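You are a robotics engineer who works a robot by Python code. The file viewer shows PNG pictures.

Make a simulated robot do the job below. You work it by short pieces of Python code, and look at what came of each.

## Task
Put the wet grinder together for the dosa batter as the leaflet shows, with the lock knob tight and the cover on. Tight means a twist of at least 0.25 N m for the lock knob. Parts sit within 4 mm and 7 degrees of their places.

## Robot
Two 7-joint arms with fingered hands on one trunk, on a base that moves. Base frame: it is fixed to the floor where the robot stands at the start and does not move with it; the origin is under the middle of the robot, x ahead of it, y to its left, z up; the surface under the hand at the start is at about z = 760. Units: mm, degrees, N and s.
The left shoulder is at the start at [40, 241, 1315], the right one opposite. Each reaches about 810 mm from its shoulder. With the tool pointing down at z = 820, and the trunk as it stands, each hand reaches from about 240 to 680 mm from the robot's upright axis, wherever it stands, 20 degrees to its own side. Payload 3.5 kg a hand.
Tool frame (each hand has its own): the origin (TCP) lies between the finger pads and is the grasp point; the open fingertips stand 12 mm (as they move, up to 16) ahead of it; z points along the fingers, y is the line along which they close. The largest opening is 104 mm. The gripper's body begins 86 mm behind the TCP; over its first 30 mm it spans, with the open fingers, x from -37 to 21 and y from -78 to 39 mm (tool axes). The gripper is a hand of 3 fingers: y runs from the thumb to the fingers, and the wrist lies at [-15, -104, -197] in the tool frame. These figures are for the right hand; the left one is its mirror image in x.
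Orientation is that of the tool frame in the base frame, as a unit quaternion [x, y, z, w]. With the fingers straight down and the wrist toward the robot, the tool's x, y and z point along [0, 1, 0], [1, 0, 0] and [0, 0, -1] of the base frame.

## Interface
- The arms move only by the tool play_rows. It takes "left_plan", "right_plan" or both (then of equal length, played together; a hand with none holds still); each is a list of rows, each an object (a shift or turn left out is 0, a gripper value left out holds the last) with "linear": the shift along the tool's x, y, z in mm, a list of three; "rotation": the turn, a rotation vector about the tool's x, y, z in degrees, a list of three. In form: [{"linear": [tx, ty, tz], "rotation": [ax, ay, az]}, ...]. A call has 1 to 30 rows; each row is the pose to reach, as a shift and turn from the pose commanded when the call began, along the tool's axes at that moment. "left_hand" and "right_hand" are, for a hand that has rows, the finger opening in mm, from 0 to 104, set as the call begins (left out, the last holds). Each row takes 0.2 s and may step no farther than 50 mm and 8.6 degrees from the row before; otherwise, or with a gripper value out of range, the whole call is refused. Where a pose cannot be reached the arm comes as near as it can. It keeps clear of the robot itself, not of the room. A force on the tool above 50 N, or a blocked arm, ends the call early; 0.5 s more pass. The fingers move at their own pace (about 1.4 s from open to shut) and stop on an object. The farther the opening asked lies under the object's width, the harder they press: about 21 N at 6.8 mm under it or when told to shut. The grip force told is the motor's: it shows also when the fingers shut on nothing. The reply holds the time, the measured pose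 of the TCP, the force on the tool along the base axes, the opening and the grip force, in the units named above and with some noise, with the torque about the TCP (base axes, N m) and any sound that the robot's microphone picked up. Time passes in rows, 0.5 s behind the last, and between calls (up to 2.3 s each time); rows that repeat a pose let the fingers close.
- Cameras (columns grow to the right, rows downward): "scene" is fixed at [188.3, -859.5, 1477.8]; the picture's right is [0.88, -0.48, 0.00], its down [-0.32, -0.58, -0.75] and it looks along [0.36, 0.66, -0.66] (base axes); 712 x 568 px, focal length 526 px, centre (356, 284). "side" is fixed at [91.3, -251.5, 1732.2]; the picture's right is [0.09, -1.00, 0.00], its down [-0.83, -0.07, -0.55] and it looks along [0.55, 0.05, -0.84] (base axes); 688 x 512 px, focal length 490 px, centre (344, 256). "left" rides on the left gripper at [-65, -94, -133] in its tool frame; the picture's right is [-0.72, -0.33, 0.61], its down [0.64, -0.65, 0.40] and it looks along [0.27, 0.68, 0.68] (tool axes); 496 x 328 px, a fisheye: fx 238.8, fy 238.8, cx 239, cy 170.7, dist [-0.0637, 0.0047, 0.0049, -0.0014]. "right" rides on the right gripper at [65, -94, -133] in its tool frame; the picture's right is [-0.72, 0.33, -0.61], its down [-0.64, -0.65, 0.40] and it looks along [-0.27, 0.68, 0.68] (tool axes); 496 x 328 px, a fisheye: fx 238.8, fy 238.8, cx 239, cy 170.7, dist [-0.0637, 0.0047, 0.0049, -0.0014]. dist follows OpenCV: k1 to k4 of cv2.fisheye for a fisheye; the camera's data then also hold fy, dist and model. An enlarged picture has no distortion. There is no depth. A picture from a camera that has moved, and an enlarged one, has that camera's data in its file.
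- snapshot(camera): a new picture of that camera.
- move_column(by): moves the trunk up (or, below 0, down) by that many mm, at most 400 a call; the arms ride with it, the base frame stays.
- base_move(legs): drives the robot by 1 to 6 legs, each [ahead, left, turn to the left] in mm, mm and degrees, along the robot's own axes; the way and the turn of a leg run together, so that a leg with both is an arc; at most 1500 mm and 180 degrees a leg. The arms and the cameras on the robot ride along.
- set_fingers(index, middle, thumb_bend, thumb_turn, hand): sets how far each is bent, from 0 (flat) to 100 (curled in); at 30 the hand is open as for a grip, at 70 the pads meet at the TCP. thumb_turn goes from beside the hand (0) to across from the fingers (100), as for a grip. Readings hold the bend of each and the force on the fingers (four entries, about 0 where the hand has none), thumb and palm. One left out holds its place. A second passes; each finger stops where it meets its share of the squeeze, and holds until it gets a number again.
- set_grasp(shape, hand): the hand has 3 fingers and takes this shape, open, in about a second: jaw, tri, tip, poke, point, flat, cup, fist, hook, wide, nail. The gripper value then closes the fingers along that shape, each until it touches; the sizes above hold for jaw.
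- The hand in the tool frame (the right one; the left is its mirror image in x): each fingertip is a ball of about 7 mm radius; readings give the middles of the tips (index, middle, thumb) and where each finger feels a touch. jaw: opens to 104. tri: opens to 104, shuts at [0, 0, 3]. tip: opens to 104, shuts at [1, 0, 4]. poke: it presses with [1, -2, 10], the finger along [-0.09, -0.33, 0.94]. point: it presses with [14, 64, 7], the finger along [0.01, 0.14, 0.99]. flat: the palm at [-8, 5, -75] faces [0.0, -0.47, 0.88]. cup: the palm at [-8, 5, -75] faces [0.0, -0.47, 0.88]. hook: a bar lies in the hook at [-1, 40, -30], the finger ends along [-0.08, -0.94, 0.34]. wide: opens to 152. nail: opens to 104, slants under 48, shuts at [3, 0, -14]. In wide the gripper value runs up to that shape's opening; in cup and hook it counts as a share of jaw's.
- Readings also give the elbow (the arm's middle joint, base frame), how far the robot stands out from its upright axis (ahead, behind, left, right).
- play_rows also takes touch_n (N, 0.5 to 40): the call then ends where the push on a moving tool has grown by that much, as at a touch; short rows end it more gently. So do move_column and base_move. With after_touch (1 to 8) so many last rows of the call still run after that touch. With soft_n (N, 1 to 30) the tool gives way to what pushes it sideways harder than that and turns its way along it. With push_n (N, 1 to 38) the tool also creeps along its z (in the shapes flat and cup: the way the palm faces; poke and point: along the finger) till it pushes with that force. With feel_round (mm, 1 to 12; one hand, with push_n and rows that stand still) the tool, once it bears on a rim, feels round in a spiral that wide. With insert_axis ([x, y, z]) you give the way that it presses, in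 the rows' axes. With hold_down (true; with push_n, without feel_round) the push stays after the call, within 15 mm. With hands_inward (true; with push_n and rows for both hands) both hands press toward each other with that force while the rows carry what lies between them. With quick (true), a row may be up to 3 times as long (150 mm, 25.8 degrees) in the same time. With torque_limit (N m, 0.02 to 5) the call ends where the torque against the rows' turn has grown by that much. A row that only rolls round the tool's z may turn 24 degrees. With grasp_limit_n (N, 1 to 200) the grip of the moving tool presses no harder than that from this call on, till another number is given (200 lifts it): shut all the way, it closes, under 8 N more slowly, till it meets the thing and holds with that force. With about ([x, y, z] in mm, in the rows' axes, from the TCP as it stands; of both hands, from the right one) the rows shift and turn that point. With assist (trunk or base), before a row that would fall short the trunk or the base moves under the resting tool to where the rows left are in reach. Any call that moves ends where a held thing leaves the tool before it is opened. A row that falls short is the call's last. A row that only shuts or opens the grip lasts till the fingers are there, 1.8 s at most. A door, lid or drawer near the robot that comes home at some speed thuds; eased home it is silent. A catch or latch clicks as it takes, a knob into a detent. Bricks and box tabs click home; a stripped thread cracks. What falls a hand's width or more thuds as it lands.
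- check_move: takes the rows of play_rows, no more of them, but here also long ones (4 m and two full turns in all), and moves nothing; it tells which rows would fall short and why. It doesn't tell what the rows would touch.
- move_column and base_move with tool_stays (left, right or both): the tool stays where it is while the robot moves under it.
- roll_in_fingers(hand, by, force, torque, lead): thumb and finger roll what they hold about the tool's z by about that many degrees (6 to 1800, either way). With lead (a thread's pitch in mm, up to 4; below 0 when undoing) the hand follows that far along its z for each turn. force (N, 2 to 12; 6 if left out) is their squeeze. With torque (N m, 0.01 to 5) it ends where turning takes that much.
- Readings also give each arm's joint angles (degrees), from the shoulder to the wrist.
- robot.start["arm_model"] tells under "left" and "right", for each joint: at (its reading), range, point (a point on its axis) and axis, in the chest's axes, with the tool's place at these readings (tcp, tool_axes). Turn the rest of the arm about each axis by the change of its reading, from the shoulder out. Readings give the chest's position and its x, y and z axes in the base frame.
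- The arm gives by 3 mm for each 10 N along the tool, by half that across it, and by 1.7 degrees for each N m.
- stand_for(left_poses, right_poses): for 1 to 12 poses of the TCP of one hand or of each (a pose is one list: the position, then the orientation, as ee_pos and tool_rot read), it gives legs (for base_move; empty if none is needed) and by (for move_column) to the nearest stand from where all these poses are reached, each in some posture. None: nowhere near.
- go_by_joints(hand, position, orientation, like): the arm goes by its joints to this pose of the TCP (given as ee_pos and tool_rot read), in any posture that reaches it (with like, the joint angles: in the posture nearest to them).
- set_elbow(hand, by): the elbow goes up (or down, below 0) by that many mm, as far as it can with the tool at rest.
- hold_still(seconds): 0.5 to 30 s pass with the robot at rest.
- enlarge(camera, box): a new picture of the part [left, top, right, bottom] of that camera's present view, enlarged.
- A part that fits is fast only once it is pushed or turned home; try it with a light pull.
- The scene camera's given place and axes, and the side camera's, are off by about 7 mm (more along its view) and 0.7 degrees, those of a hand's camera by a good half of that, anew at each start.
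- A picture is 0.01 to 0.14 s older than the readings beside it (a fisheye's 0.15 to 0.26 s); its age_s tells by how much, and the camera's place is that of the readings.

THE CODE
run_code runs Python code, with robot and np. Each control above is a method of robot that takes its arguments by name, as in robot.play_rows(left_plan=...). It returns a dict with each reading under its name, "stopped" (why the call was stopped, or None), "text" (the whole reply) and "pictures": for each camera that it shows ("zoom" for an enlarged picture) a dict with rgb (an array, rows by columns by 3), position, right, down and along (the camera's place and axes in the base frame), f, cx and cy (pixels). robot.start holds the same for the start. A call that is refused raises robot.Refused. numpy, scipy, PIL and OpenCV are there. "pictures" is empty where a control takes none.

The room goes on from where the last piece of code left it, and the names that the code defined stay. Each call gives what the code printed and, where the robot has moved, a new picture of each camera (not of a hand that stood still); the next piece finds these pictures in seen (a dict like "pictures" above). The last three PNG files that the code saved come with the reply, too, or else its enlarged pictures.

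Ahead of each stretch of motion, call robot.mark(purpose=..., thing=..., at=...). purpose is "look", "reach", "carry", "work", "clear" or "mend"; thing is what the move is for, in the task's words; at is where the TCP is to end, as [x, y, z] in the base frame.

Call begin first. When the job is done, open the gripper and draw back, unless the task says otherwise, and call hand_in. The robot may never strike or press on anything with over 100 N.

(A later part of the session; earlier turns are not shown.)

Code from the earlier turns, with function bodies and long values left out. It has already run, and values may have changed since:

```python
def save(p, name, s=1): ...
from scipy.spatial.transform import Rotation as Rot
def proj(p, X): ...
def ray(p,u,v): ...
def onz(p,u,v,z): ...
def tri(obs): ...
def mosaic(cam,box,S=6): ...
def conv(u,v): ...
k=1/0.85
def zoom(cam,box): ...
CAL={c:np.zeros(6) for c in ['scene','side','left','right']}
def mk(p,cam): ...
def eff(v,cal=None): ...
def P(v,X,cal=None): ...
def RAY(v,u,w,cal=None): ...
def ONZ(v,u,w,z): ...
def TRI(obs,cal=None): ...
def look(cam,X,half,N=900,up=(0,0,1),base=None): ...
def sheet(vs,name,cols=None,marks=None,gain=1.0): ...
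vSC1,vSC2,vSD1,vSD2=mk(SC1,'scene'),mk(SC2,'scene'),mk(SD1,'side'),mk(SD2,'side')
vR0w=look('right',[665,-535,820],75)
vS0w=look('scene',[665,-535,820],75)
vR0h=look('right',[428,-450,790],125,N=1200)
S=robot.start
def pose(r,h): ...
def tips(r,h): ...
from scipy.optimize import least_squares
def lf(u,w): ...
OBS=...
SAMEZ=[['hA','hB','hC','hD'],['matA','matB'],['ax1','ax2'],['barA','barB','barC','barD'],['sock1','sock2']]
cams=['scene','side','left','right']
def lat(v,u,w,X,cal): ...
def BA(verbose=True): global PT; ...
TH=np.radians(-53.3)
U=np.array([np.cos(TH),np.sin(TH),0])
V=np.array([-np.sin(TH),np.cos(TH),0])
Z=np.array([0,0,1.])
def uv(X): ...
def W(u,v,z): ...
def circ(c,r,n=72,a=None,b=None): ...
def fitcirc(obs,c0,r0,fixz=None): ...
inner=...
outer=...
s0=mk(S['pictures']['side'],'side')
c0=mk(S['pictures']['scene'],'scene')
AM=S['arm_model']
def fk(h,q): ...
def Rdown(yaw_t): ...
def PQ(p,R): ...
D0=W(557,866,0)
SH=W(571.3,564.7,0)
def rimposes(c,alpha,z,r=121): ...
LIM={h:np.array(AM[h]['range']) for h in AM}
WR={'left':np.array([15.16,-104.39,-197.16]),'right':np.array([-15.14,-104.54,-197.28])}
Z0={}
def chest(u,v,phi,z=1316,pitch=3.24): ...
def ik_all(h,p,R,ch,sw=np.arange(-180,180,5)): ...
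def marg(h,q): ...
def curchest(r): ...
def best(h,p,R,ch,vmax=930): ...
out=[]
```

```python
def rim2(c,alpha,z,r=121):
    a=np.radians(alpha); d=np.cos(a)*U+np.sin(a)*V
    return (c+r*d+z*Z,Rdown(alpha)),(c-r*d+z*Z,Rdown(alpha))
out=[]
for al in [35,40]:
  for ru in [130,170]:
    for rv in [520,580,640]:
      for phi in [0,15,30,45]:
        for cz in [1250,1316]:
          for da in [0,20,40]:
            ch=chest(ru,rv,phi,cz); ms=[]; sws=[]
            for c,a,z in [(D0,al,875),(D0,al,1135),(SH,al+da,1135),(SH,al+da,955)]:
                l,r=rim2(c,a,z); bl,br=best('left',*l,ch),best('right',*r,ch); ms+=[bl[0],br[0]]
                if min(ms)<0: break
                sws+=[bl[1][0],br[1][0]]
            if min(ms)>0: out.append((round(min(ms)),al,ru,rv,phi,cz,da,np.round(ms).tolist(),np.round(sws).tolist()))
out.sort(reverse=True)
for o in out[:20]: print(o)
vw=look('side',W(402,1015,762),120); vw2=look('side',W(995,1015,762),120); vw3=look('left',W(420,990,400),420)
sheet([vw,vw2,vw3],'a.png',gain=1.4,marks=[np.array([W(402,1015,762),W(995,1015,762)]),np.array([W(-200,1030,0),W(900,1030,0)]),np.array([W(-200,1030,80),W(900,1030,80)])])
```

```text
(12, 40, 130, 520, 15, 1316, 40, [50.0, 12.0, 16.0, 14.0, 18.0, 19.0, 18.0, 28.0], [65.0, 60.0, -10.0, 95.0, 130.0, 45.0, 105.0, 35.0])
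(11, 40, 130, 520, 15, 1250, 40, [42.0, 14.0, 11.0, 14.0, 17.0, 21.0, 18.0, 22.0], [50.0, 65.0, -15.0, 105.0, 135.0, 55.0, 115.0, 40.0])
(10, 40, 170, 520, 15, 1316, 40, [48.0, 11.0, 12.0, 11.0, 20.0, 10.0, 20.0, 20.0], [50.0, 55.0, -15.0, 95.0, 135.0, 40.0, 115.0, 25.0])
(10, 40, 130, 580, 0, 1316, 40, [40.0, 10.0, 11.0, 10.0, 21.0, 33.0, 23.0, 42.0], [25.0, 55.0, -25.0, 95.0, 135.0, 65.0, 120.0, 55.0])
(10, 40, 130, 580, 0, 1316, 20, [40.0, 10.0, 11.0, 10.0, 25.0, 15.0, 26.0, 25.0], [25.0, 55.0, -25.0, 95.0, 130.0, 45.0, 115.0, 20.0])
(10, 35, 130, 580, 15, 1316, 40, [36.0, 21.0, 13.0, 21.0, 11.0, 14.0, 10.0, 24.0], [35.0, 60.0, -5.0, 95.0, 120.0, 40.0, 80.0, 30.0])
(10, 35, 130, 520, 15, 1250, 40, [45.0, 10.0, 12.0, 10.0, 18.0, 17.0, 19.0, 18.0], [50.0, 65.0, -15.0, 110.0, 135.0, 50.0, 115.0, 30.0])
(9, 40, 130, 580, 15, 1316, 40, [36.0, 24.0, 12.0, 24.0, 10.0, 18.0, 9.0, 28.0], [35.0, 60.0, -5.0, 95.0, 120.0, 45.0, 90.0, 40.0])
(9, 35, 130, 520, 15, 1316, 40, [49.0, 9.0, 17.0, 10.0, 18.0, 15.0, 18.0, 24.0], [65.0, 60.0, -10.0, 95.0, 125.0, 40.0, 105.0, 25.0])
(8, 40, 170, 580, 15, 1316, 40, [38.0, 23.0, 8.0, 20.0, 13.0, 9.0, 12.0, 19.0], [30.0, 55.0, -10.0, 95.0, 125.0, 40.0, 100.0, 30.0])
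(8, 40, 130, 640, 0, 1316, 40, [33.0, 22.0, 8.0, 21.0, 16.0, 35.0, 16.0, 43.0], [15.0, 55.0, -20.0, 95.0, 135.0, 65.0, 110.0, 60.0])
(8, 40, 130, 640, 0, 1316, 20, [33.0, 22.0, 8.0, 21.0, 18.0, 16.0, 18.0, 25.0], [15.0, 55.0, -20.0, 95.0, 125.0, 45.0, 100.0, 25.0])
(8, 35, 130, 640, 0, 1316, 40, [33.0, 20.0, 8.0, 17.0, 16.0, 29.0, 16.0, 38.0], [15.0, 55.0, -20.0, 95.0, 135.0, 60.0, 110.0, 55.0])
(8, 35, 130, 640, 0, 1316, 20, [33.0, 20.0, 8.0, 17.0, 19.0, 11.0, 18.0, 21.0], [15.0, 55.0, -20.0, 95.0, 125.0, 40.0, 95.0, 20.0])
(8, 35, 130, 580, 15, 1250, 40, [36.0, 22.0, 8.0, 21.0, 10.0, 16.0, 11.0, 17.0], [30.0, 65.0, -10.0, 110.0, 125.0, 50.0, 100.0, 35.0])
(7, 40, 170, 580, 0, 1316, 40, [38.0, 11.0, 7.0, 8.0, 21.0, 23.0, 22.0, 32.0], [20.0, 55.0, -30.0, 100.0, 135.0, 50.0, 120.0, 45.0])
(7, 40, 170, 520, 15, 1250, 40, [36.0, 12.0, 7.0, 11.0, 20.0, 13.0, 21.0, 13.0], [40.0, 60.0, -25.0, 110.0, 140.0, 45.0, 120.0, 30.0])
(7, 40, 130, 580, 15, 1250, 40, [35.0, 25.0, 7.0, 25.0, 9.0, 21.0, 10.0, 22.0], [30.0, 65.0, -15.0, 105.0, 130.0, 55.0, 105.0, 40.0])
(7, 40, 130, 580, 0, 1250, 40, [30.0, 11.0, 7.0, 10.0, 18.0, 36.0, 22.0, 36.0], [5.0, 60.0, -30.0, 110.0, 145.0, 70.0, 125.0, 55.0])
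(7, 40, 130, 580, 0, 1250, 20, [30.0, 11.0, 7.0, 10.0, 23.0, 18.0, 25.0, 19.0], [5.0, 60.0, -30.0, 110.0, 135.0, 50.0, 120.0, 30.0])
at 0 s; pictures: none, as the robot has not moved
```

View /workdir/runs/start0/a.png

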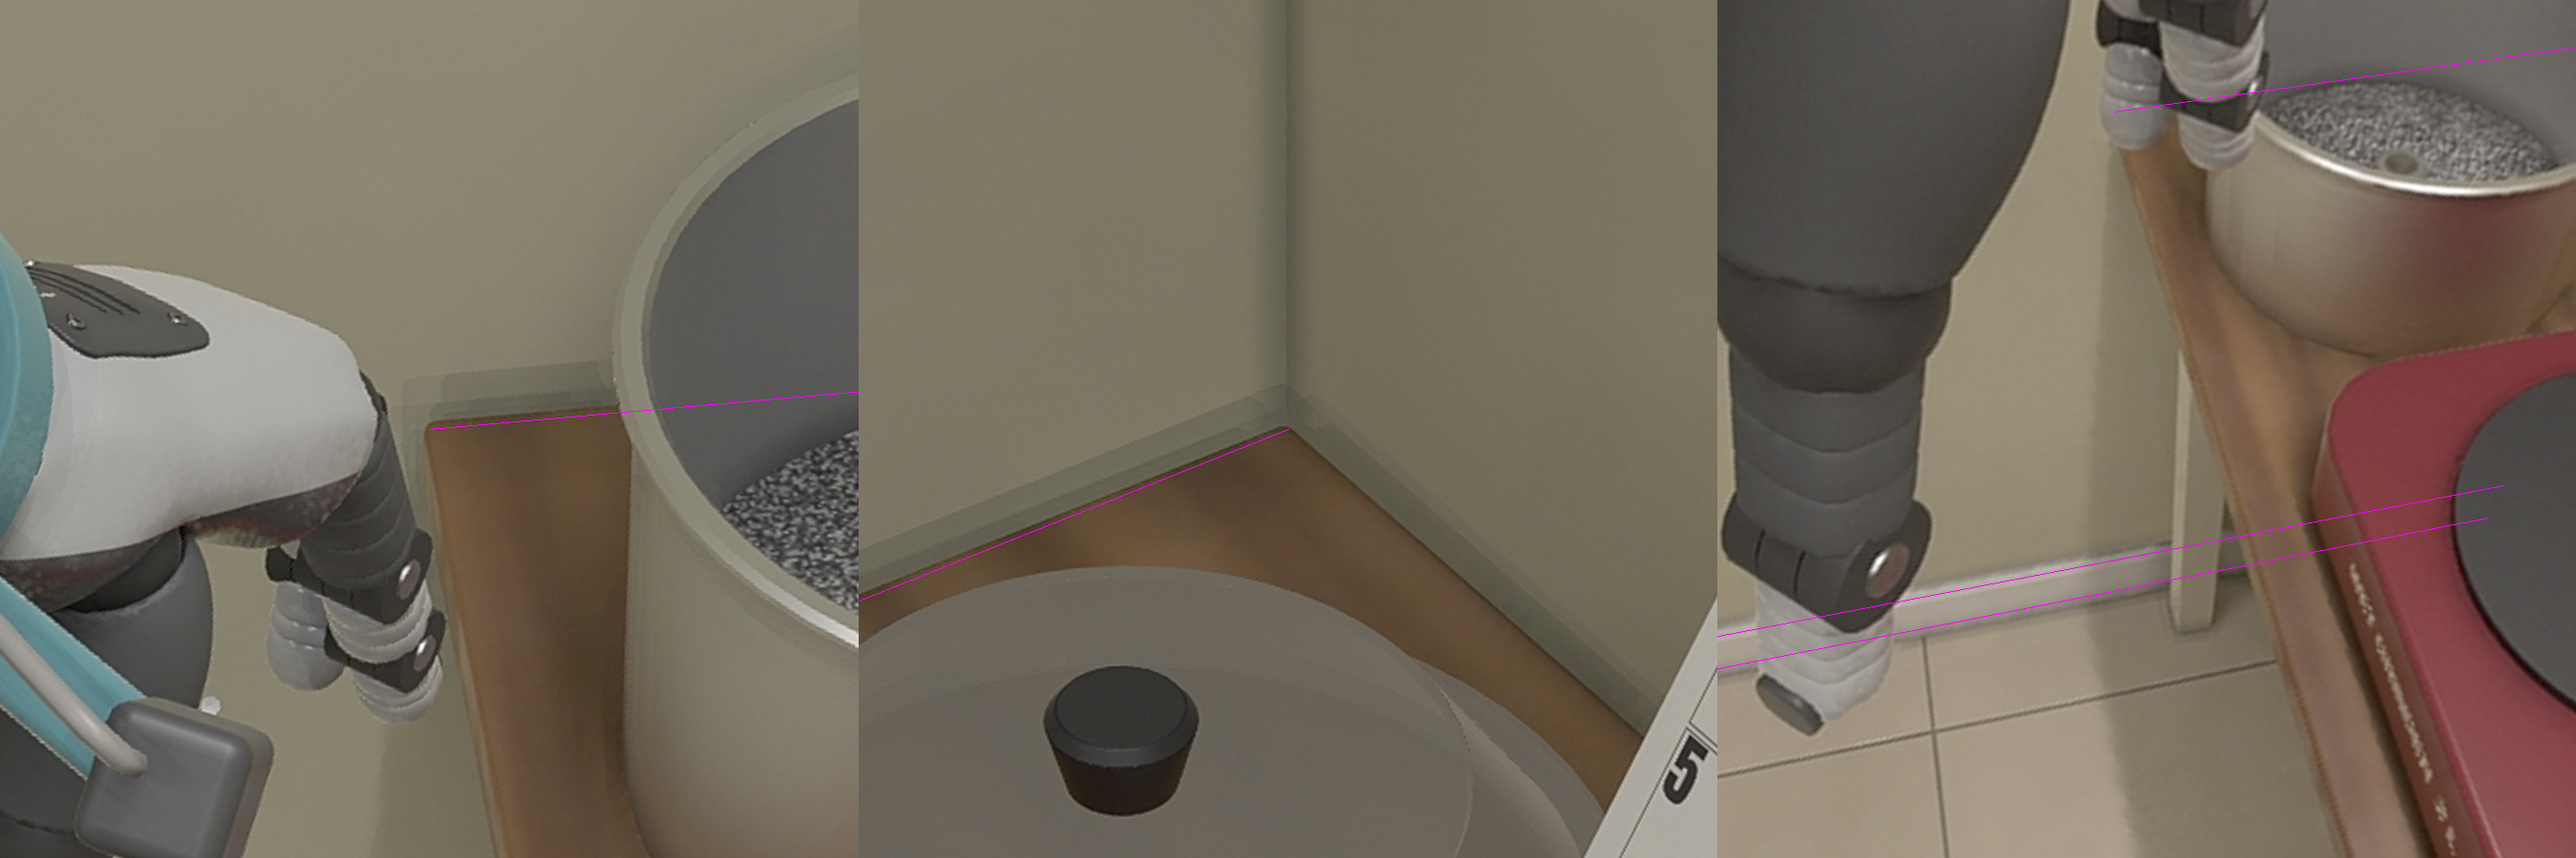

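```python
hc=(PT['hA']+PT['hB']+PT['hC']+PT['hD'])/4; print('holder c',uv(hc))
def rel(v,l,z,c=hc): return [tuple(uv(ONZ(v,a,b,z)-c*[1,1,0])[:2].tolist()) for a,b in l]
print('win1',rel(vR0h,[(388,247),(166,642),(410,750),(617,339)],797.5))
print('win2',rel(vR0h,[(906,459),(713,885),(972,1003),(1152,559)],797.5))
print('cross',rel(vR0h,[(662,358),(459,769),(860,441),(666,866)],797.5))
print('hub',rel(vR0h,[(632,437),(769,491),(706,626),(564,567)],838.4),rel(vR0h,[(654,488),(712,513),(683,570),(625,546)],838.4))
print('sock',rel(vR0h,[(557,728),(634,760),(600,837),(521,803)],798),rel(vR0h,[(564,751),(613,771),(593,815),(545,797)],798))
def onplane(v,a,b,n,d):
    o,r=RAY(v,a,b); return o+r*(d-o@n)/(r@n)
vend=uv(PT['hD'])[1]
print('slot',[uv(onplane(vSC1,a*k,b*k,V,vend)-hc*[1,1,0]).tolist() for a,b in [(443,958),(456,975),(457,1025),(494,1040),(494,989),(507,985),(298,958)]])
# wiper 1: side face in the right camera
w1=TRI([(vR0w,800,403),(vS0w,418,524)])[0]; w1b=TRI([(vR0w,362,231),(vS0w,400,156)])[0]; print('wiper top ends',uv(w1),uv(w1b))
uw=(w1@U+w1b@U)/2
print('profile',[uv(onplane(vR0w,a,b,U,uw-off)).tolist() for a,b,off in [(336,258,6),(338,306,6),(780,436,6),(779,488,6),(698,460,6),(691,586,6),(767,619,6),(709,597,4),(705,682,4),(751,699,4),(352,317,2.5),(611,428,2.5),(599,750,2.5)]])
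print('widths',[uv(onplane(vS0w,a,b,V,w1@V)).tolist() for a,b in [(374,530),(463,528),(375,702),(465,701)]],[uv(onplane(vS0w,a,b,V,w1@V+2)).tolist() for a,b in [(391,780),(447,780)]])
zt=w1[2]
print('wiper1',[uv(ONZ(vSC1,a*k,b*k,zt)).tolist() for a,b in [(1472,372),(1418,570)]],'wiper2',[uv(ONZ(vSC1,a*k,b*k,zt)).tolist() for a,b in [(1366,748),(1295,1005)]])
# base edges on its top
zb=836
print('base front',[uv(ONZ(vSD2,a,b,zb)).tolist() for a,b in [(385,850),(760,1430)]],'back',[uv(ONZ(vSD2,a,b,zb)).tolist() for a,b in [(975,582),(1205,863)]],'left',[uv(ONZ(vSD2,a,b,zb)).tolist() for a,b in [(425,712),(830,545)]])
print('housing',[uv(ONZ(vSD2,a,b,935)).tolist() for a,b in [(820,1041),(1160,873)]],[uv(ONZ(vSC2,a,b,935)).tolist() for a,b in [(320,657),(750,766)]])
vs=[look('scene',SH+990*Z,25),look('side',SH+990*Z,25),look('left',SH+990*Z,25),look('side',W(557,866,812),40)]
sheet(vs,'a.png',2)
```

```text
holder c [620.8  63.1 797.4]
win1 [(48.6, 87.1), (-50.1, 87.4), (-49.6, 32.7), (49.6, 33.6)]
win2 [(50.1, -32.2), (-49.0, -33.0), (-49.0, -87.3), (50.9, -86.2)]
cross [(49.6, 23.1), (-48.9, 22.1), (49.8, -22.0), (-49.4, -23.1)]
hub [(14.0, 14.1), (14.9, -13.9), (-14.7, -14.2), (-15.3, 14.5)] [(6.3, 6.0), (6.3, -6.0), (-6.4, -5.8), (-6.6, 6.0)]
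sock [(-33.2, 8.1), (-32.7, -8.5), (-49.8, -9.0), (-50.1, 7.9)] [(-36.9, 4.8), (-36.5, -5.7), (-46.3, -5.9), (-47.0, 4.2)]
slot [[-8.4, -95.8, 802.9], [-4.8, -95.8, 796.7], [-5.6, -95.8, 769.0], [5.8, -95.8, 769.7], [6.7, -95.8, 798.0], [10.7, -95.8, 803.2], [-56.0, -95.8, 767.2]]
wiper top ends [821.5 150.6 867.7] [821.4 226.7 867.2]
profile [[815.4, 227.8, 865.5], [815.4, 227.7, 855.1], [815.4, 150.8, 866.0], [815.4, 150.1, 854.9], [815.4, 163.8, 853.7], [815.4, 163.5, 824.8], [815.4, 150.1, 824.6], [817.4, 161.1, 821.5], [817.4, 160.7, 800.7], [817.4, 152.4, 801.4], [818.9, 227.3, 849.8], [818.9, 180.5, 848.8], [818.9, 180.0, 769.3]]
widths [[814.9, 150.6, 866.6], [828.2, 150.6, 866.4], [814.6, 150.6, 824.9], [828.6, 150.6, 824.4]] [[817.0, 152.6, 802.1], [825.9, 152.6, 801.6]]
wiper1 [[821.2, 227.4, 867.7], [821.6, 149.5, 867.7]] wiper2 [[821.1, 87.5, 867.7], [821.4, 10.0, 867.7]]
base front [[435.7, 641.0, 836.0], [437.6, 347.6, 836.0]] back [[703.4, 643.0, 836.0], [703.3, 472.3, 836.0]] left [[479.1, 696.2, 836.0], [662.6, 691.8, 836.0]]
housing [[504.3, 415.5, 935.0], [638.6, 416.0, 935.0]] [[506.9, 413.5, 935.0], [643.6, 411.9, 935.0]]
at 0 s; pictures: a.png
```

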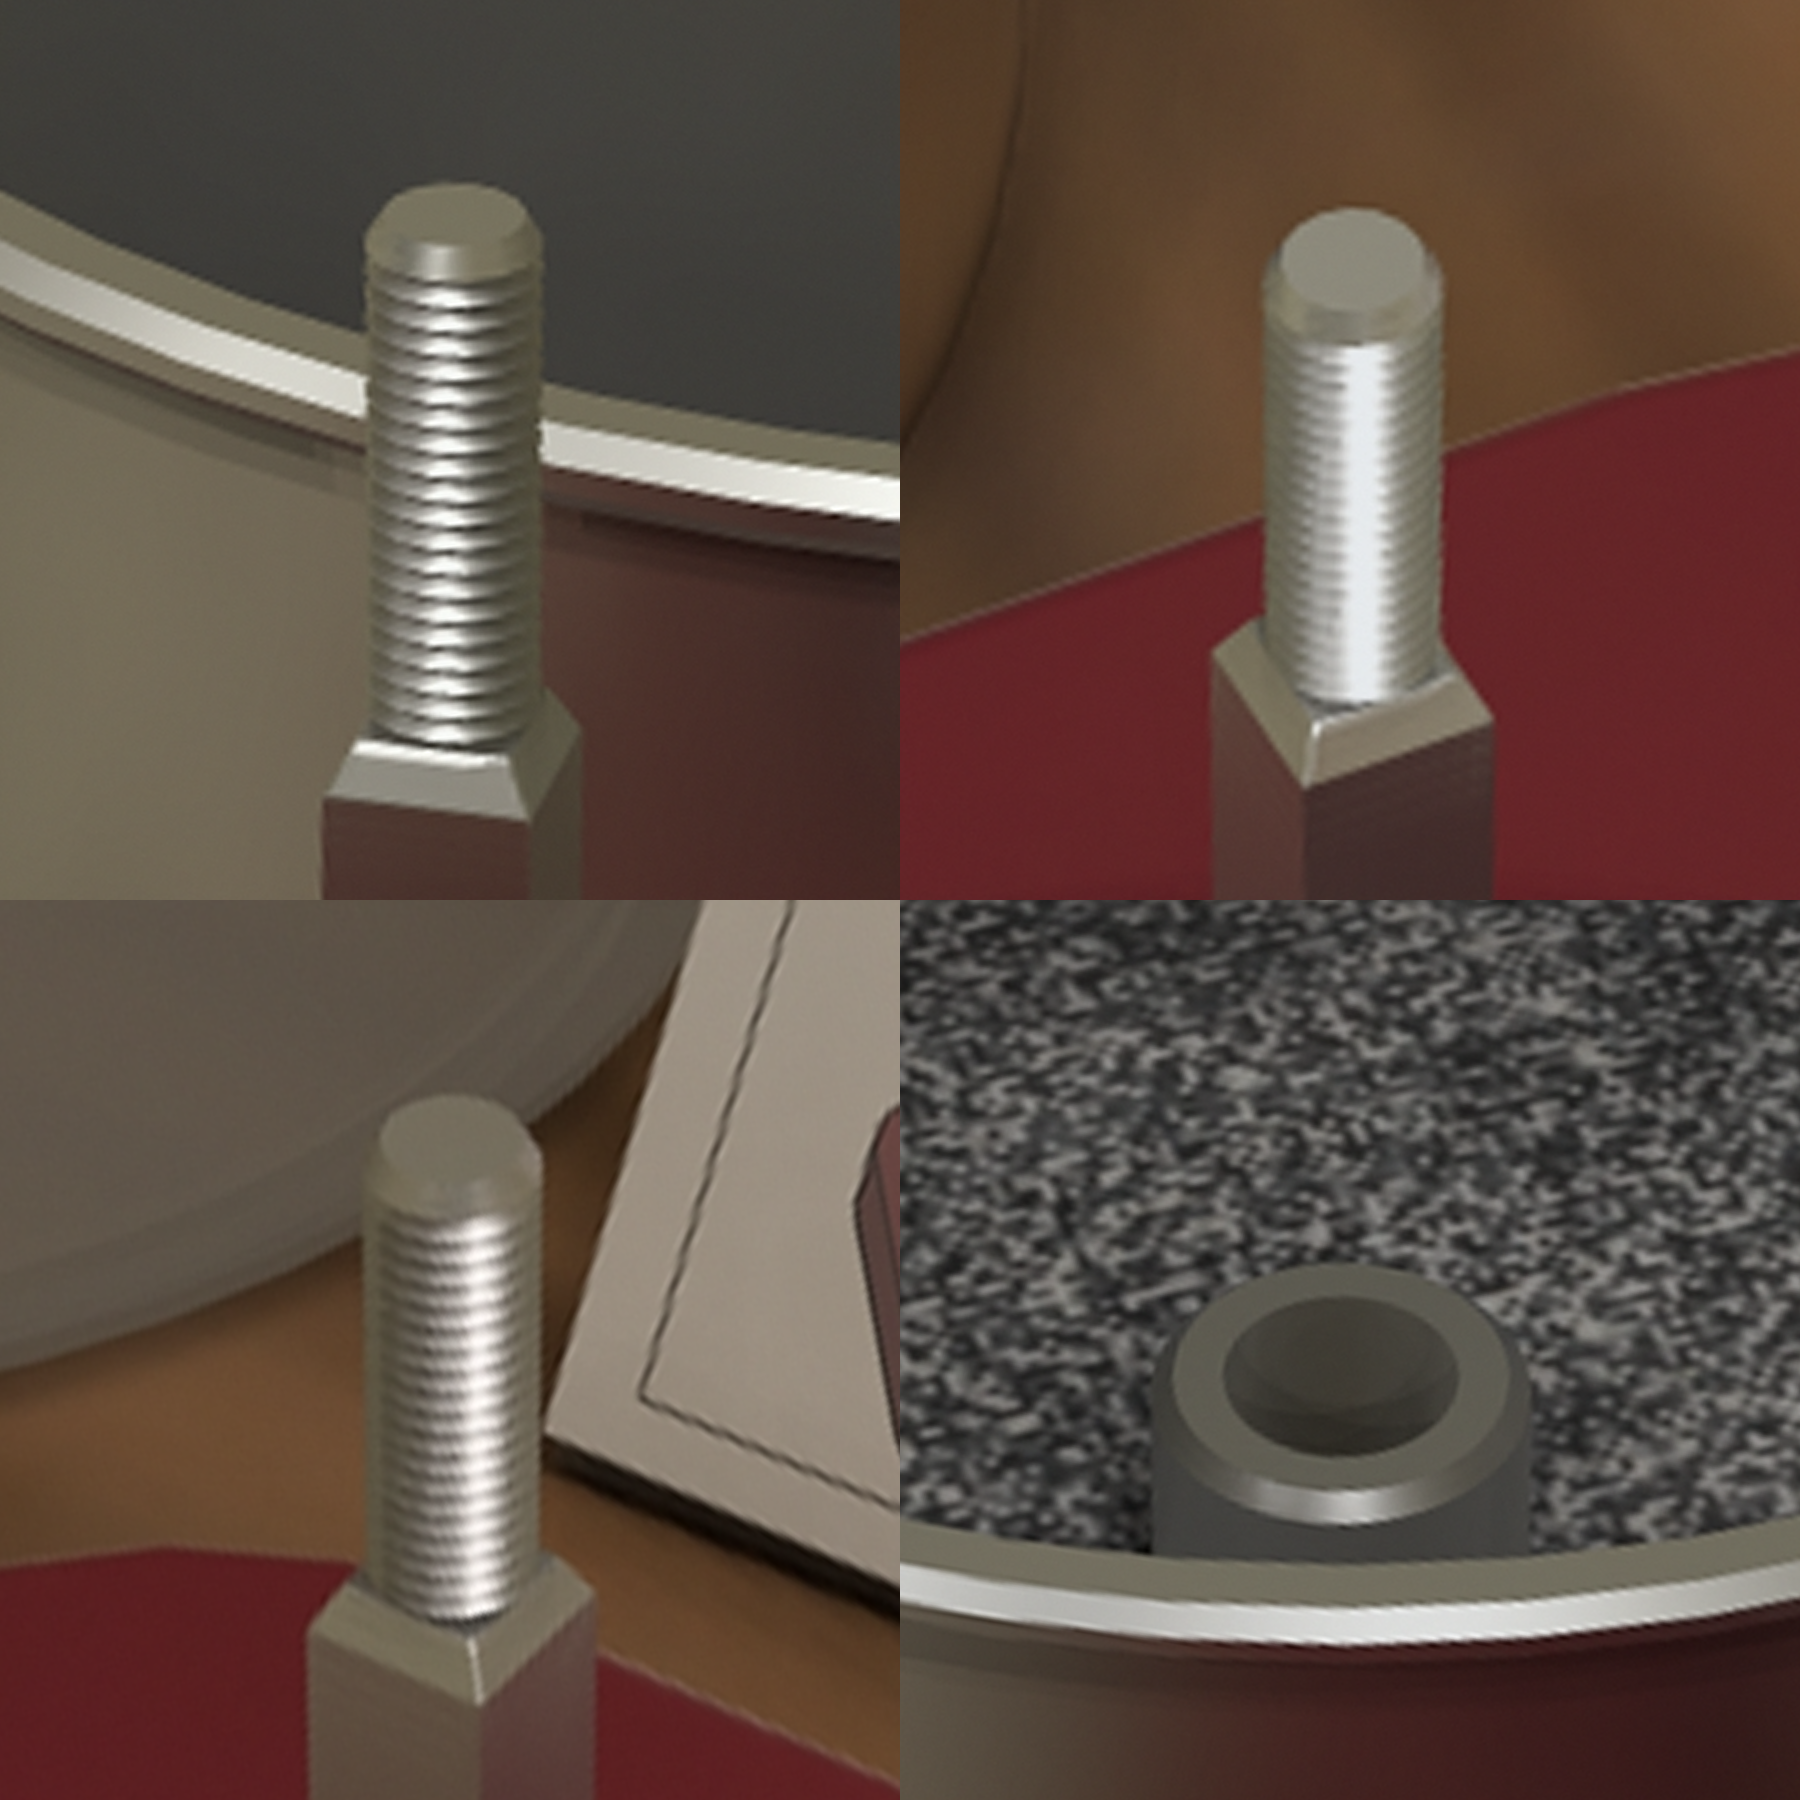

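```python
OBS['shaft']=[(vs[0],454,214),(vs[1],454,261),(vs[2],457,240)]
OBS['sq--']=[(vs[0],323,797),(vs[1],407,788),(vs[2],481,804)]
OBS['sq+-']=[(vs[0],528,821),(vs[1],593,718),(vs[2],596,692)]
OBS['sq-+']=[(vs[1],312,652),(vs[2],308,732)]
SAMEZ.append(['sq--','sq+-','sq-+'])
BA(False)
for n in ['shaft','sq--','sq+-','sq-+']: print(n,uv(PT[n]))
print(uv(ONZ(vs[0],581,727,PT['sq--'][2])))
print('boss',[uv(ONZ(vs[3],441,475,z)) for z in (808,810,812)])
jobs={
'holder0':[(621,63,826,0),(571,565,1075,0),(571,565,948,0)],
'holder+':[(621,63,826,90),(571,565,1075,90),(571,565,948,90)],
'holder-':[(621,63,826,-90),(571,565,1075,-90),(571,565,948,-90)],
'stL+':[(483,205,845,90),(571,625,1070,90),(571,625,935,90)],
'stL-':[(483,205,845,-90),(571,625,1070,-90),(571,625,935,-90)],
'stR+':[(483,85,845,90),(571,505,1070,90),(571,505,935,90)],
'stR-':[(483,85,845,-90),(571,505,1070,-90),(571,505,935,-90)],
'w1far':[(821,175,858,0),(631,565,1090,-90),(631,565,954,-90)],
'w2near':[(821,35,858,0),(511,565,1090,90),(511,565,954,90)],
'bar':[(731,154,822,0),(571,565,1050,0),(571,565,966,0)],
'washer':[(491,5,778,0),(571,565,985,0)],
'knob':[(738,10,783,0),(571,565,1010,0)]}
def jm(h,j,ch): 
    m=99
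    for u,v,z,y in jobs[j]:
        m=min(m,best(h,W(u,v,z),Rdown(y),ch,9999)[0])
        if m<0: break
    return int(m)
print(list(jobs))
for h,sts in [('right',[(160,rv,ph,1216) for rv in (350,420,490) for ph in (-15,0,15)]),('left',[(160,rv,ph,1216) for rv in (60,130,200,270) for ph in (-30,-15,0)])]:
    for st in sts: print(h,st,[jm(h,j,chest(*st)) for j in jobs])
```

```text
shaft [ 571.4  564.7 1004.7]
sq-- [565.7 558.8 970.6]
sq+- [577.4 558.9 970.6]
sq-+ [565.5 570.6 970.6]
[577.5 570.3 970.6]
boss [array([556.6, 867.2, 808. ]), array([556. , 865.1, 810. ]), array([555.3, 863.1, 812. ])]
['holder0', 'holder+', 'holder-', 'stL+', 'stL-', 'stR+', 'stR-', 'w1far', 'w2near', 'bar', 'washer', 'knob']
right (160, 350, -15, 1216) [-1, -1, -1, -1, -1, 1, -1, -1, -1, -1, -1, -1]
right (160, 350, 0, 1216) [-1, 10, -1, -1, -1, 23, -1, -1, 14, -1, -1, -1]
right (160, 350, 15, 1216) [14, 32, -1, 13, -1, 21, -1, -1, 32, 14, 14, 14]
right (160, 420, -15, 1216) [-1, 3, -1, -1, -1, 15, -1, -1, -1, -1, -1, -1]
right (160, 420, 0, 1216) [10, 25, -1, 12, -1, 36, -1, -1, 27, 10, 10, 10]
right (160, 420, 15, 1216) [24, 45, -1, 16, -1, 30, 7, -1, 33, 24, 24, 24]
right (160, 490, -15, 1216) [9, -1, -1, 5, -1, 27, -1, -1, -1, 8, 8, -1]
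right (160, 490, 0, 1216) [23, 38, -1, 27, -1, 44, 6, -1, -1, 23, 23, 23]
right (160, 490, 15, 1216) [27, 34, 10, 23, 0, 27, 10, 7, 22, 26, 26, 26]
left (160, 60, -30, 1216) [20, 20, 20, 8, 5, 12, 5, 18, 11, 30, 23, 30]
left (160, 60, -15, 1216) [30, 21, 27, 19, 13, 19, 16, 18, 14, 29, 23, 29]
left (160, 60, 0, 1216) [36, 5, 23, 21, -1, 13, 29, -1, -1, 35, 23, 12]
left (160, 130, -30, 1216) [16, 11, 20, 18, 3, 5, 10, 25, 0, 15, 15, 15]
left (160, 130, -15, 1216) [17, 11, 32, 21, 13, 15, 22, 29, 6, 16, 16, 16]
left (160, 130, 0, 1216) [24, -1, 29, 20, 25, 3, 30, 21, -1, 24, 14, -1]
left (160, 200, -30, 1216) [3, 5, 23, 9, 6, 2, 19, 28, -1, 2, 2, 2]
left (160, 200, -15, 1216) [6, -1, 37, 18, 17, 5, 32, 35, -1, 5, 5, -1]
left (160, 200, 0, 1216) [10, -1, 17, 11, 29, -1, 33, -1, -1, 15, -1, -1]
left (160, 270, -30, 1216) [-1, -1, 25, 4, 12, 3, 17, 32, -1, -1, -1, -1]
left (160, 270, -15, 1216) [-1, -1, 27, 13, 25, -1, 26, 22, -1, -1, -1, -1]
left (160, 270, 0, 1216) [-1, -1, -1, 0, 33, -1, 19, -1, -1, -1, -1, -1]
at 0 s; pictures: none, as the robot has not moved
```

```python
for st in [(160,490,15),(160,490,25),(160,490,35),(160,530,25),(160,530,35),(160,560,25),(160,560,35),(180,530,25)]:
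    print(st,'parts',[jm('right',j,chest(*st,1216)) for j in ['holder0','holder+','stL+','stR+','w2near','bar','washer','knob']],
      'far',[[int(best('right',W(631,565,z),Rdown(-90),chest(*st,cz),9999)[0]) for z in (954,1090)] for cz in (1216,1316,1416)])
    for cz in (1216,1316):
        ms=[]
        for c,a,z,dz in [(D0,40,875,0),(D0,40,1135,130),(SH,70,1135,130),(SH,70,955,0)]:
            l,r=rim2(c,a,z); ch=chest(*st,cz+dz); bl,br=best('left',*l,ch),best('right',*r,ch); ms.append((int(bl[0]),int(br[0])))
        print('    drum',cz,ms,'cover',[int(best('left',W(840,858,825),Rdown(y),chest(*st,cz),9999)[0]) for y in (0,20)])
```

```text
(160, 490, 15) parts [27, 34, 23, 27, 22, 26, 26, 26] far [[10, 7], [10, 10], [-1, 11]]
    drum 1216 [(36, 6), (17, 6), (24, 5), (24, 7)] cover [-1, -1]
    drum 1316 [(56, 5), (31, 6), (24, 10), (23, 16)] cover [-1, -1]
(160, 490, 25) parts [18, 24, 20, 17, 12, 17, 17, 16] far [[17, 11], [19, 16], [19, 19]]
    drum 1216 [(47, 16), (27, 16), (16, -1), (15, -1)] cover [-1, -1]
    drum 1316 [(41, 15), (42, 16), (16, 2), (15, 8)] cover [-1, -1]
(160, 490, 35) parts [9, 14, 19, 8, 3, 8, 8, 7] far [[17, 11], [21, 16], [25, 19]]
    drum 1216 [(30, 26), (35, 26), (4, -1), (4, -1)] cover [-1, -1]
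    drum 1316 [(-1, 25), (32, 26), (3, -1), (1, 1)] cover [-1, -1]
(160, 530, 25) parts [10, 19, 26, 14, 7, 9, 9, 9] far [[18, 12], [20, 16], [24, 19]]
    drum 1216 [(37, 23), (19, 22), (10, -1), (10, -1)] cover [-1, -1]
    drum 1316 [(40, 23), (33, 23), (10, 0), (9, 6)] cover [-1, -1]
(160, 530, 35) parts [1, 10, 16, 6, -1, 0, 0, 0] far [[17, 12], [20, 16], [24, 21]]
    drum 1216 [(29, 30), (29, 28), (-1, -1), (-1, -1)] cover [-1, -1]
    drum 1316 [(18, 32), (31, 30), (-1, -1), (-1, 1)] cover [-1, -1]
(160, 560, 25) parts [5, 17, 22, 13, 5, 4, 4, 4] far [[18, 13], [21, 17], [24, 19]]
    drum 1216 [(32, 27), (15, 26), (6, -1), (6, -1)] cover [-1, -1]
    drum 1316 [(34, 28), (29, 27), (5, 0), (4, 6)] cover [-1, -1]
(160, 560, 35) parts [-1, 8, 12, 5, -1, -1, -1, -1] far [[17, 11], [20, 16], [24, 19]]
    drum 1216 [(26, 28), (23, 21), (-1, -1), (-1, -1)] cover [-1, -1]
    drum 1316 [(19, 34), (26, 25), (-1, -1), (-1, 1)] cover [-1, -1]
(180, 530, 25) parts [8, 15, 22, 10, 4, 7, 7, 6] far [[18, 13], [21, 17], [23, 19]]
    drum 1216 [(34, 21), (15, 20), (12, -1), (12, -1)] cover [-1, -1]
    drum 1316 [(42, 21), (29, 21), (11, -1), (12, 3)] cover [-1, -1]
at 0 s; pictures: none, as the robot has not moved
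```

```python
LAST=[robot.start]
def rd(): return LAST[0]
def keep(r):
    LAST[0]=r; return r
def yawof(R): return float(np.degrees(np.arctan2(R[:,1]@V,R[:,1]@U)))
def stand(r=None):
    r=r or rd(); x,y,hd=r['robot x, y, heading']; return np.array([np.array([x,y,0])@U,np.array([x,y,0])@V,hd+53.3])
def show(r=None,hands=('left','right')):
    r=r or rd(); print('t',r['clock'],'stopped:',r['stopped'],'| stand',stand(r),'chest z',r['chest position'][2],'pitch',round(float(np.degrees(np.arcsin(-r['chest axes'][0][2]))),1),'chest uv',uv(r['chest position'])[:2])
    for h in hands:
        p,R=pose(r,h); F=np.array(r[h+'_wrist_force']); T=np.array(r[h+'_wrist_torque'])
        print(' ',h,uv(p),'yaw %.1f'%yawof(R),'zaxis',(np.degrees([R[:,2]@U,R[:,2]@V])).round(1),'F',uv(F),'T',[round(float(x),2) for x in (T@U,T@V,T[2])],'w',r[h+'_gripper_width'],'g',r[h+'_grasp_force'],'q',np.round(r[h+'_joint angles']).astype(int).tolist(),'elb',uv(r[h+'_elbow']).round())
    ex=[l for l in r['text'].split('\n') if not any(l.startswith(s) for s in('clock','left_','right_','trunk travel','robot x','stands out','chest'))]
    if ex: print('  >>',' | '.join(ex))
def leg(u,v,phi):
    s=stand(); th=np.radians(phi-s[2]); d=np.array([u,v])-s[:2]; a=-np.radians(s[2])-th/2
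    d=np.array([[np.cos(a),-np.sin(a)],[np.sin(a),np.cos(a)]])@d/np.sinc(th/2/np.pi)
    return [float(d[0]),float(d[1]),float(np.degrees(th))]
def mark(purpose,thing,p): robot.mark(purpose=purpose,thing=thing,at=[round(float(x),1) for x in p])
l,r_=rim2(D0,40,875)
mark('reach','drum',l[0])
lg=leg(160,525,25); print(lg)
show(keep(robot.base_move(legs=[lg])))
```

```text
[458.921683721885, 310.62536717527837, -28.500000000000004]
t 3.3 stopped: None | stand [159.7 525.4  24.9] chest z 1315.9 pitch 3.2 chest uv [178.5 533.8]
  left [ 650.5  811.5 1143.9] yaw 24.9 zaxis [-0.1  0. ] F [-0.  -0.7  0.3] T [-0.01, -0.0, -0.03] w 103.7 g 0.2 q [65, 7, -44, 89, 22, -102, 44] elb [ 341.  888. 1190.]
  right [ 673.8  286.7 1143.5] yaw 24.6 zaxis [ 0.1 -0. ] F [ 0.2  0.1 -0.2] T [-0.03, -0.0, -0.03] w 103.4 g 0.0 q [0, 145, -34, 128, 64, 0, 69] elb [ 411.  171. 1550.]
at 3 s; pictures: scene, right, left, side
```

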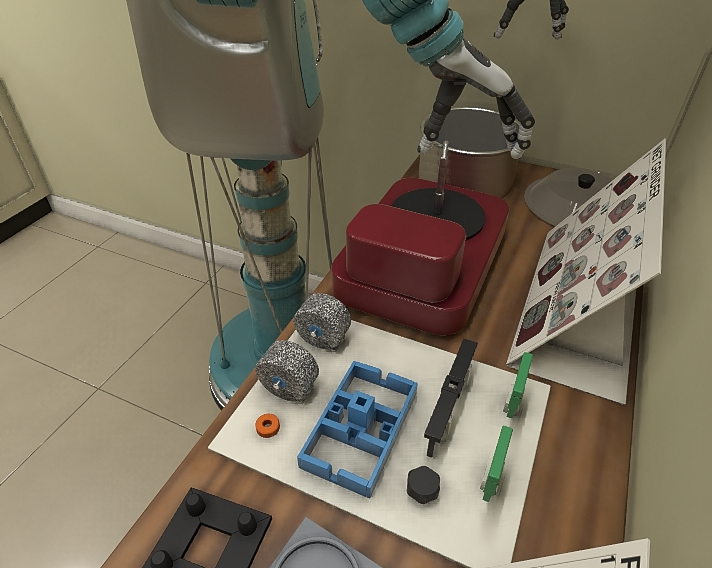

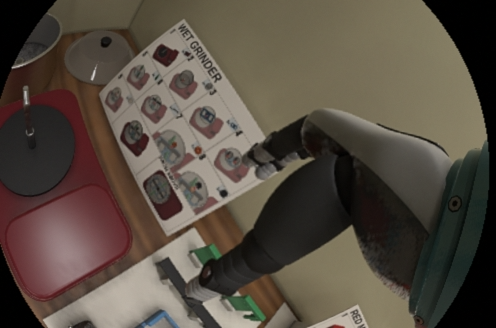

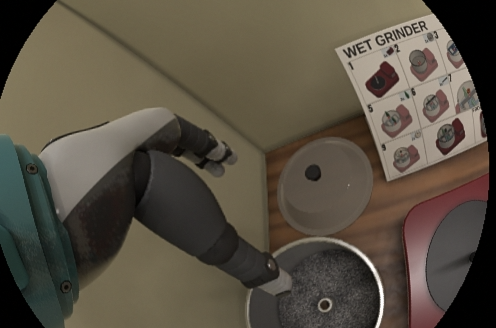

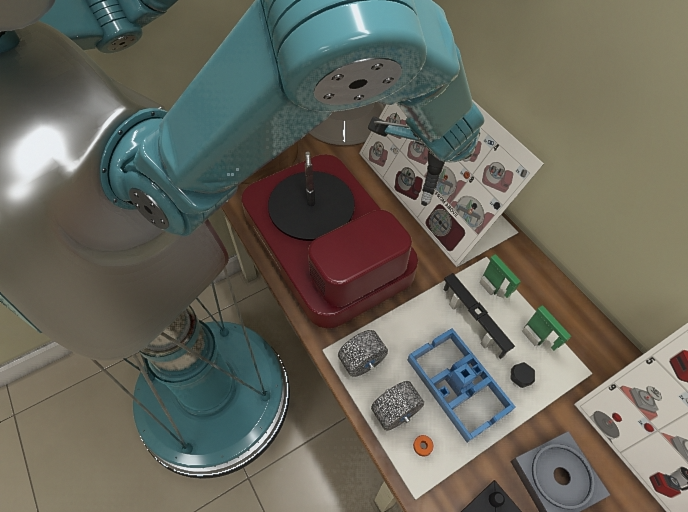

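```python
b1=[look('left',W(557,866,810),40,N=660),look('left',PT['cknob'],40,N=660),look('left',PT['l4'],40,N=660),
    look('right',PT['shaft']-[0,0,15],30,N=660),look('right',PT['cknob'],40,N=660),look('right',PT['l8'],40,N=660),
    look('right',PT['matB'],40,N=660),look('right',PT['barA'],40,N=660),look('right',PT['l4'],40,N=660)]
sheet(b1,'a.png',3,gain=1.3,marks=[W(556,865,810)]+[PT[n] for n in ['cknob','l4','shaft','l8','matB','barA','barB','sq--','sq+-']])
b2=look('left',W(557,866,897),140,N=1100,up=U); sheet([b2],'b.png',marks=[circ(W(557,866,897),119),circ(W(557,866,897),126)])
SD3=mosaic('side',[430,245,600,400]); vSD3=mk(SD3,'side'); sheet([vSD3],'c.png')
```

```text
at 3 s; pictures: a.png, b.png, c.png
```

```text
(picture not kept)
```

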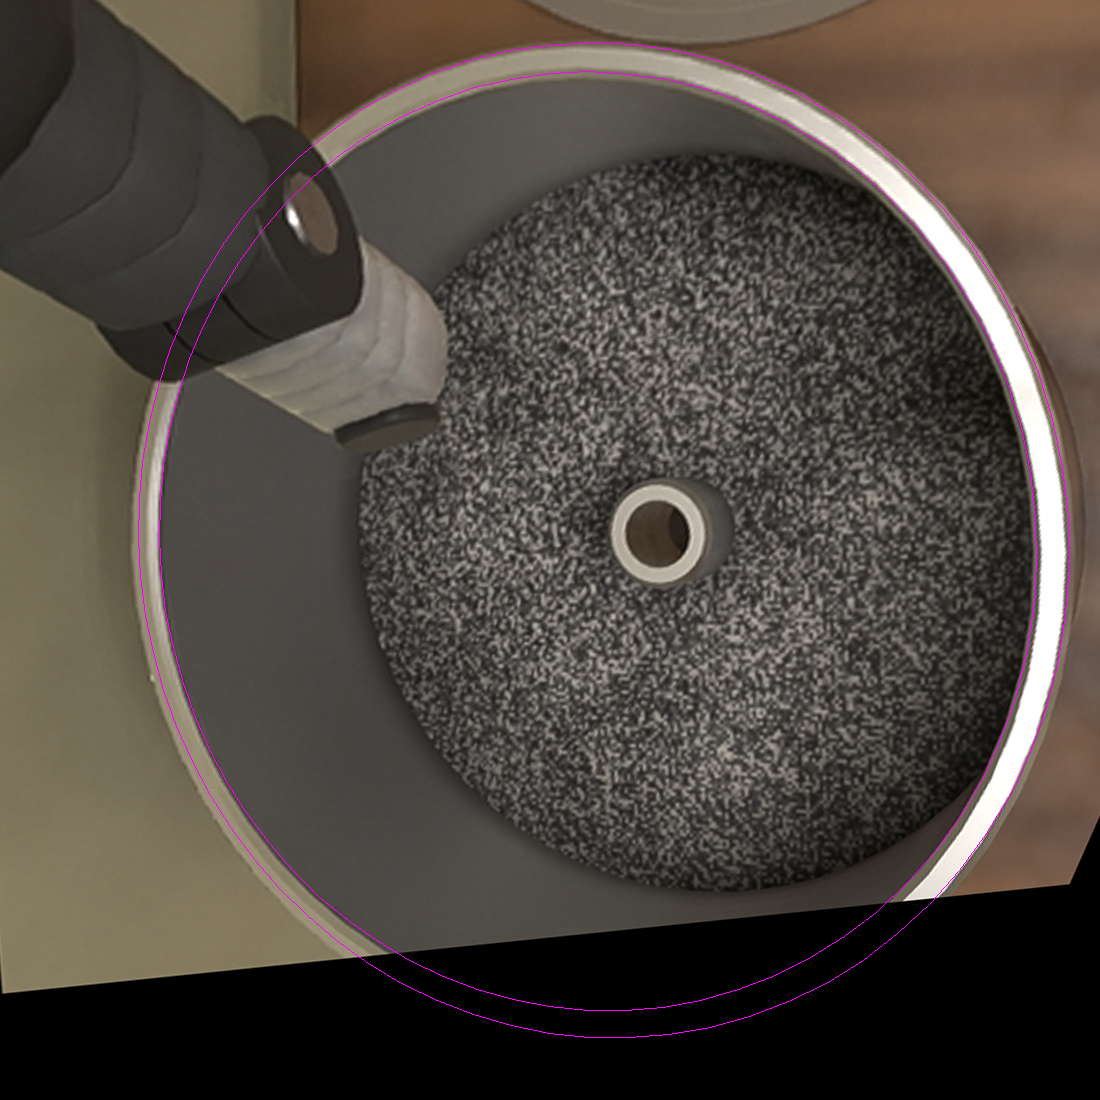

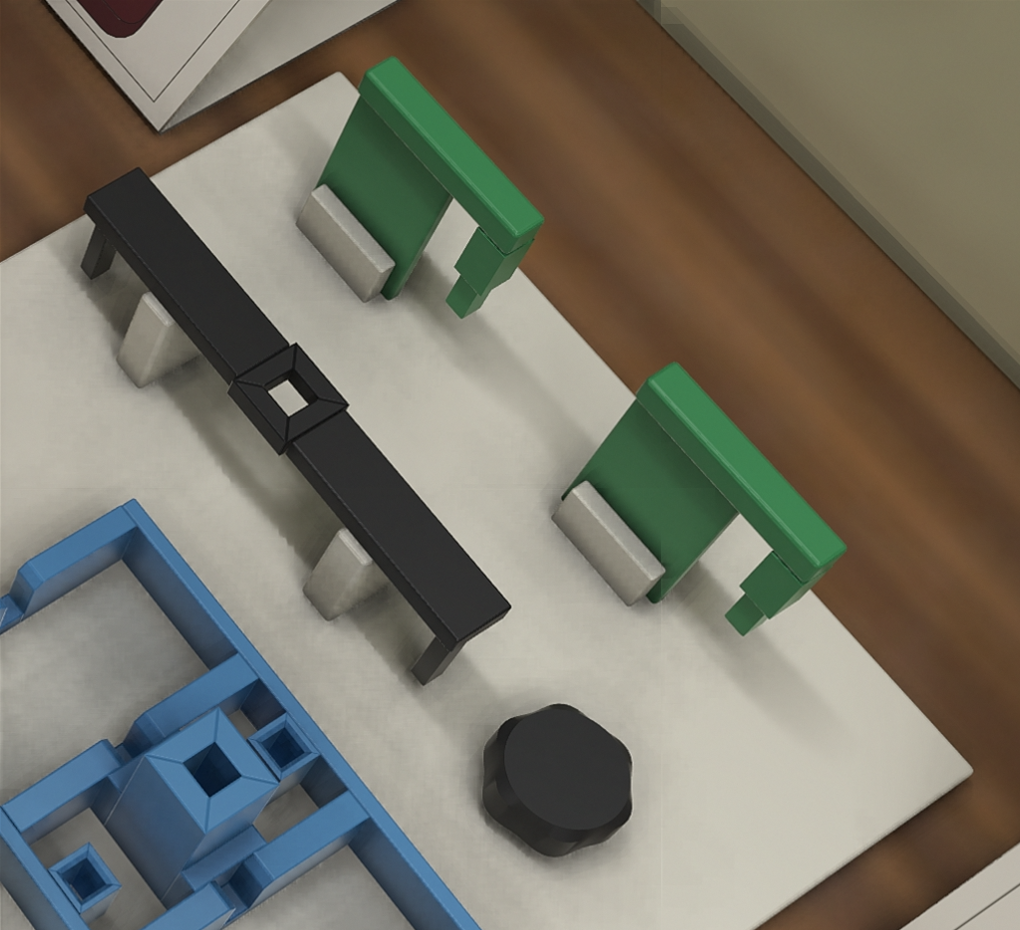

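```python
s_=660/644
for n,i,a,b in [('boss',0,315,323),('cknob',1,322,317),('l4',2,331,326),('shaft',3,313,210),('sq--',3,251,504),('sq+-',3,375,500),('cknob',4,323,311),('l8',5,326,334),('matB',6,324,336),('barA',7,331,324),('barB',7,269,161),('l4',8,319,325)]:
    OBS[n].append((b1[i],a*s_,b*s_))
OBS['boss'][0]=(vs[3],441,475); del OBS['boss'][1]
OBS['hub'].append((vSD3,213,769)); OBS['sock2'].append((vSD3,283,745)); OBS['barC'].append((vSD3,511,606)); OBS['barD'].append((vSD3,455,642))
OBS['matC']=[(vSD3,973,771)]; del OBS['matC']
BA(False)
for c in cams: print(c,np.degrees(CAL[c][:3]).round(2).tolist(),CAL[c][3:].round(1))
for n in ['boss','shaft','cknob','hub','barhole','ax1','ax2','matB','knob','washer']: print(n,uv(PT[n]),[round(float(np.linalg.norm(lat(v,u,w,PT[n],CAL))),1) for v,u,w in OBS[n]])
from scipy.spatial.transform import Slerp
CMD={h:pose(rd(),h) for h in AM}
def rows(h,poses,frm=None):
    p0,R0=frm or CMD[h]
    return [dict(linear=[float(x) for x in R0.T@(p-p0)],rotation=[float(x) for x in Rot.from_matrix(R0.T@R).as_rotvec(degrees=True)]) for p,R in poses]
def path(start,way,n=None,step=42,rstep=7.5,blend=40,ease=True):
    """rounded polyline through way=[(p,R or None)], eased at both ends"""
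    Ps=[start[0]]+[np.asarray(w[0],float) for w in way]
    pl=[Ps[0]]; idx=[0]
    for i in range(1,len(Ps)-1):
        a,b,c=Ps[i-1],Ps[i],Ps[i+1]; la,lc=np.linalg.norm(b-a),np.linalg.norm(c-b)
        ra=min(blend,la*(.5 if i>1 else .8)); rc=min(blend,lc*(.5 if i<len(Ps)-2 else .8))
        A=b+(a-b)*ra/max(la,1e-9); C=b+(c-b)*rc/max(lc,1e-9)
        for t in np.linspace(0,1,13): pl.append((1-t)**2*A+2*t*(1-t)*b+t*t*C)
        idx.append(len(pl)-7)
    pl.append(Ps[-1]); idx.append(len(pl)-1); pl=np.array(pl)
    s=np.concatenate([[0],np.cumsum(np.linalg.norm(np.diff(pl,axis=0),axis=1)+1e-6)])
    ks=[0]+[s[idx[i+1]] for i,w in enumerate(way) if w[1] is not None]; kR=[start[1]]+[w[1] for w in way if w[1] is not None]
    if ks[-1]<s[-1]: ks.append(s[-1]); kR.append(kR[-1])
    sl=Slerp(ks,Rot.from_matrix(kR)); ss=np.linspace(0,s[-1],600); Rs=sl(ss)
    cost=np.maximum(np.diff(ss)/step,np.degrees((Rs[1:]*Rs[:-1].inv()).magnitude())/rstep); c=np.concatenate([[0],np.cumsum(cost)])
    if n is None: n=int(np.ceil(c[-1]+(1.5 if ease and c[-1]>1 else 0)))
    w=np.ones(n)
    if ease and n>=3:
        w[0]=.55; w[-1]=.35
        if n>=5: w[-2]=.75
    t=np.cumsum(w)/w.sum(); si=np.minimum(np.interp(t*c[-1],c,ss),s[-1])
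    return [(np.array([np.interp(x,s,pl[:,j]) for j in range(3)]),sl(x).as_matrix()) for x in si]
D0=PT['boss']*[1,1,0]; SH=PT['shaft']*[1,1,0]
l,r_=rim2(D0,40,925,120.5)
pr=path(CMD['right'],[(W(480,740,1075),None),(r_[0]+60*Z,r_[1]),(r_[0],r_[1])],blend=70)
pl_=path(CMD['left'],[(l[0]+70*Z,l[1]),(l[0],l[1])],n=len(pr),blend=60)
print(len(pr)); print(robot.check_move(left_plan=rows('left',pl_),right_plan=rows('right',pr))['text'])
def swr(h,p,R,ch=None):
    o=ik_all(h,p,R,ch or curchest(rd())); m=marg(h,o[:,1:8]); return ' '.join(f'{int(s)}:{int(x)}' for s,x in zip(o[:,0],m) if s%15==0)
for i in (0,4,8,12,len(pr)-1): print(uv(pr[i][0]),swr('right',*pr[i]))
print(swr('left',*pl_[-1]))
```

```text
scene [-0.41, -0.17, 0.03] [ 7.5  1.8 15.6]
side [-0.71, 0.26, -0.39] [2.7 0.6 0. ]
left [0.14, -0.63, -0.08] [0.3 6.9 1.5]
right [-0.03, 0.03, -0.01] [-1.6 -1.4  7.8]
boss [555.6 866.1 810.6] [0.0, 0.1]
shaft [ 571.   564.9 1005.3] [0.1, 0.2, 0.4, 0.0]
cknob [839.3 858.2 838.1] [0.3, 0.2, 1.1, 0.7, 0.5]
hub [620.6  64.3 839.4] [0.1, 0.3, 0.1]
barhole [730.3 155.5 830.2] [0.2, 0.2]
ax1 [483.3 171.1 814.6] [0.2, 0.2, 0.2]
ax2 [483.4  51.2 814.6] [0.1, 0.1, 0.4]
matB [869.4 269.  768.6] [0.2, 0.4, 0.2, 0.6]
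knob [737.8  11.1 795.9] [0.4, 0.5]
washer [491.1   6.5 783.8] [0.3, 0.4, 0.3]
18
right hand would fall short: row 6, 7, 10, 11, 12, 13, 14, 15, 16, 17, 18 (row 6: joint 4 at its end (1 is at the shoulder); short by 39.0 mm and 1.0 degrees; another posture of the arm reaches the last pose; with assist the robot looks for a place from which the rows are in reach)
left fingertips at the last pose, as now bent (base frame): [[1199.0, 25.0, 921.0], [1204.0, 41.0, 920.0], [1087.0, 58.0, 922.0]]
right fingertips at the last pose, as now bent (base frame): [[968.0, 92.0, 922.0], [965.0, 76.0, 921.0], [853.0, 113.0, 923.0]]
[ 665.5  306.3 1140.5] -180:5 -165:10 -150:12 -135:10 -120:4 -105:1 -90:1 30:5 45:12 60:12 75:12 -180:5 -165:10 -150:12 -135:10 -120:4 -105:1 -90:1 30:4 45:11 60:12 75:12 60:3 75:12 90:12 105:12 120:12 135:12 150:2 60:3 75:12 90:12 105:12 120:12 135:12 150:2
[ 604.5  448.8 1119. ] 
[ 543.6  591.2 1097.5] 60:4 75:5 90:5 105:5 120:5 135:5 150:2 60:4 75:5 90:5 105:5 120:5 135:5 150:2
[ 484.3  731.2 1065.4] 0:2 15:2 30:1 45:3 60:7 75:14 90:23 105:27 120:25 135:19 150:12 165:3 0:2 60:7 75:14 90:23 105:27 120:25 135:19 150:12 165:3
[463.2 788.7 925. ] 0:6 15:12 30:17 45:20 60:22 75:22 90:19 105:15 120:9 135:3 0:6 75:6 90:14 105:15 120:9 135:3
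-30:1 -15:9 0:17 15:24 30:31 45:37 60:42 75:45 90:46 105:37 120:22 135:8 -30:0 -15:8 60:5 75:14 90:22 105:30 120:22 135:8
at 3 s; pictures: scene, side
```

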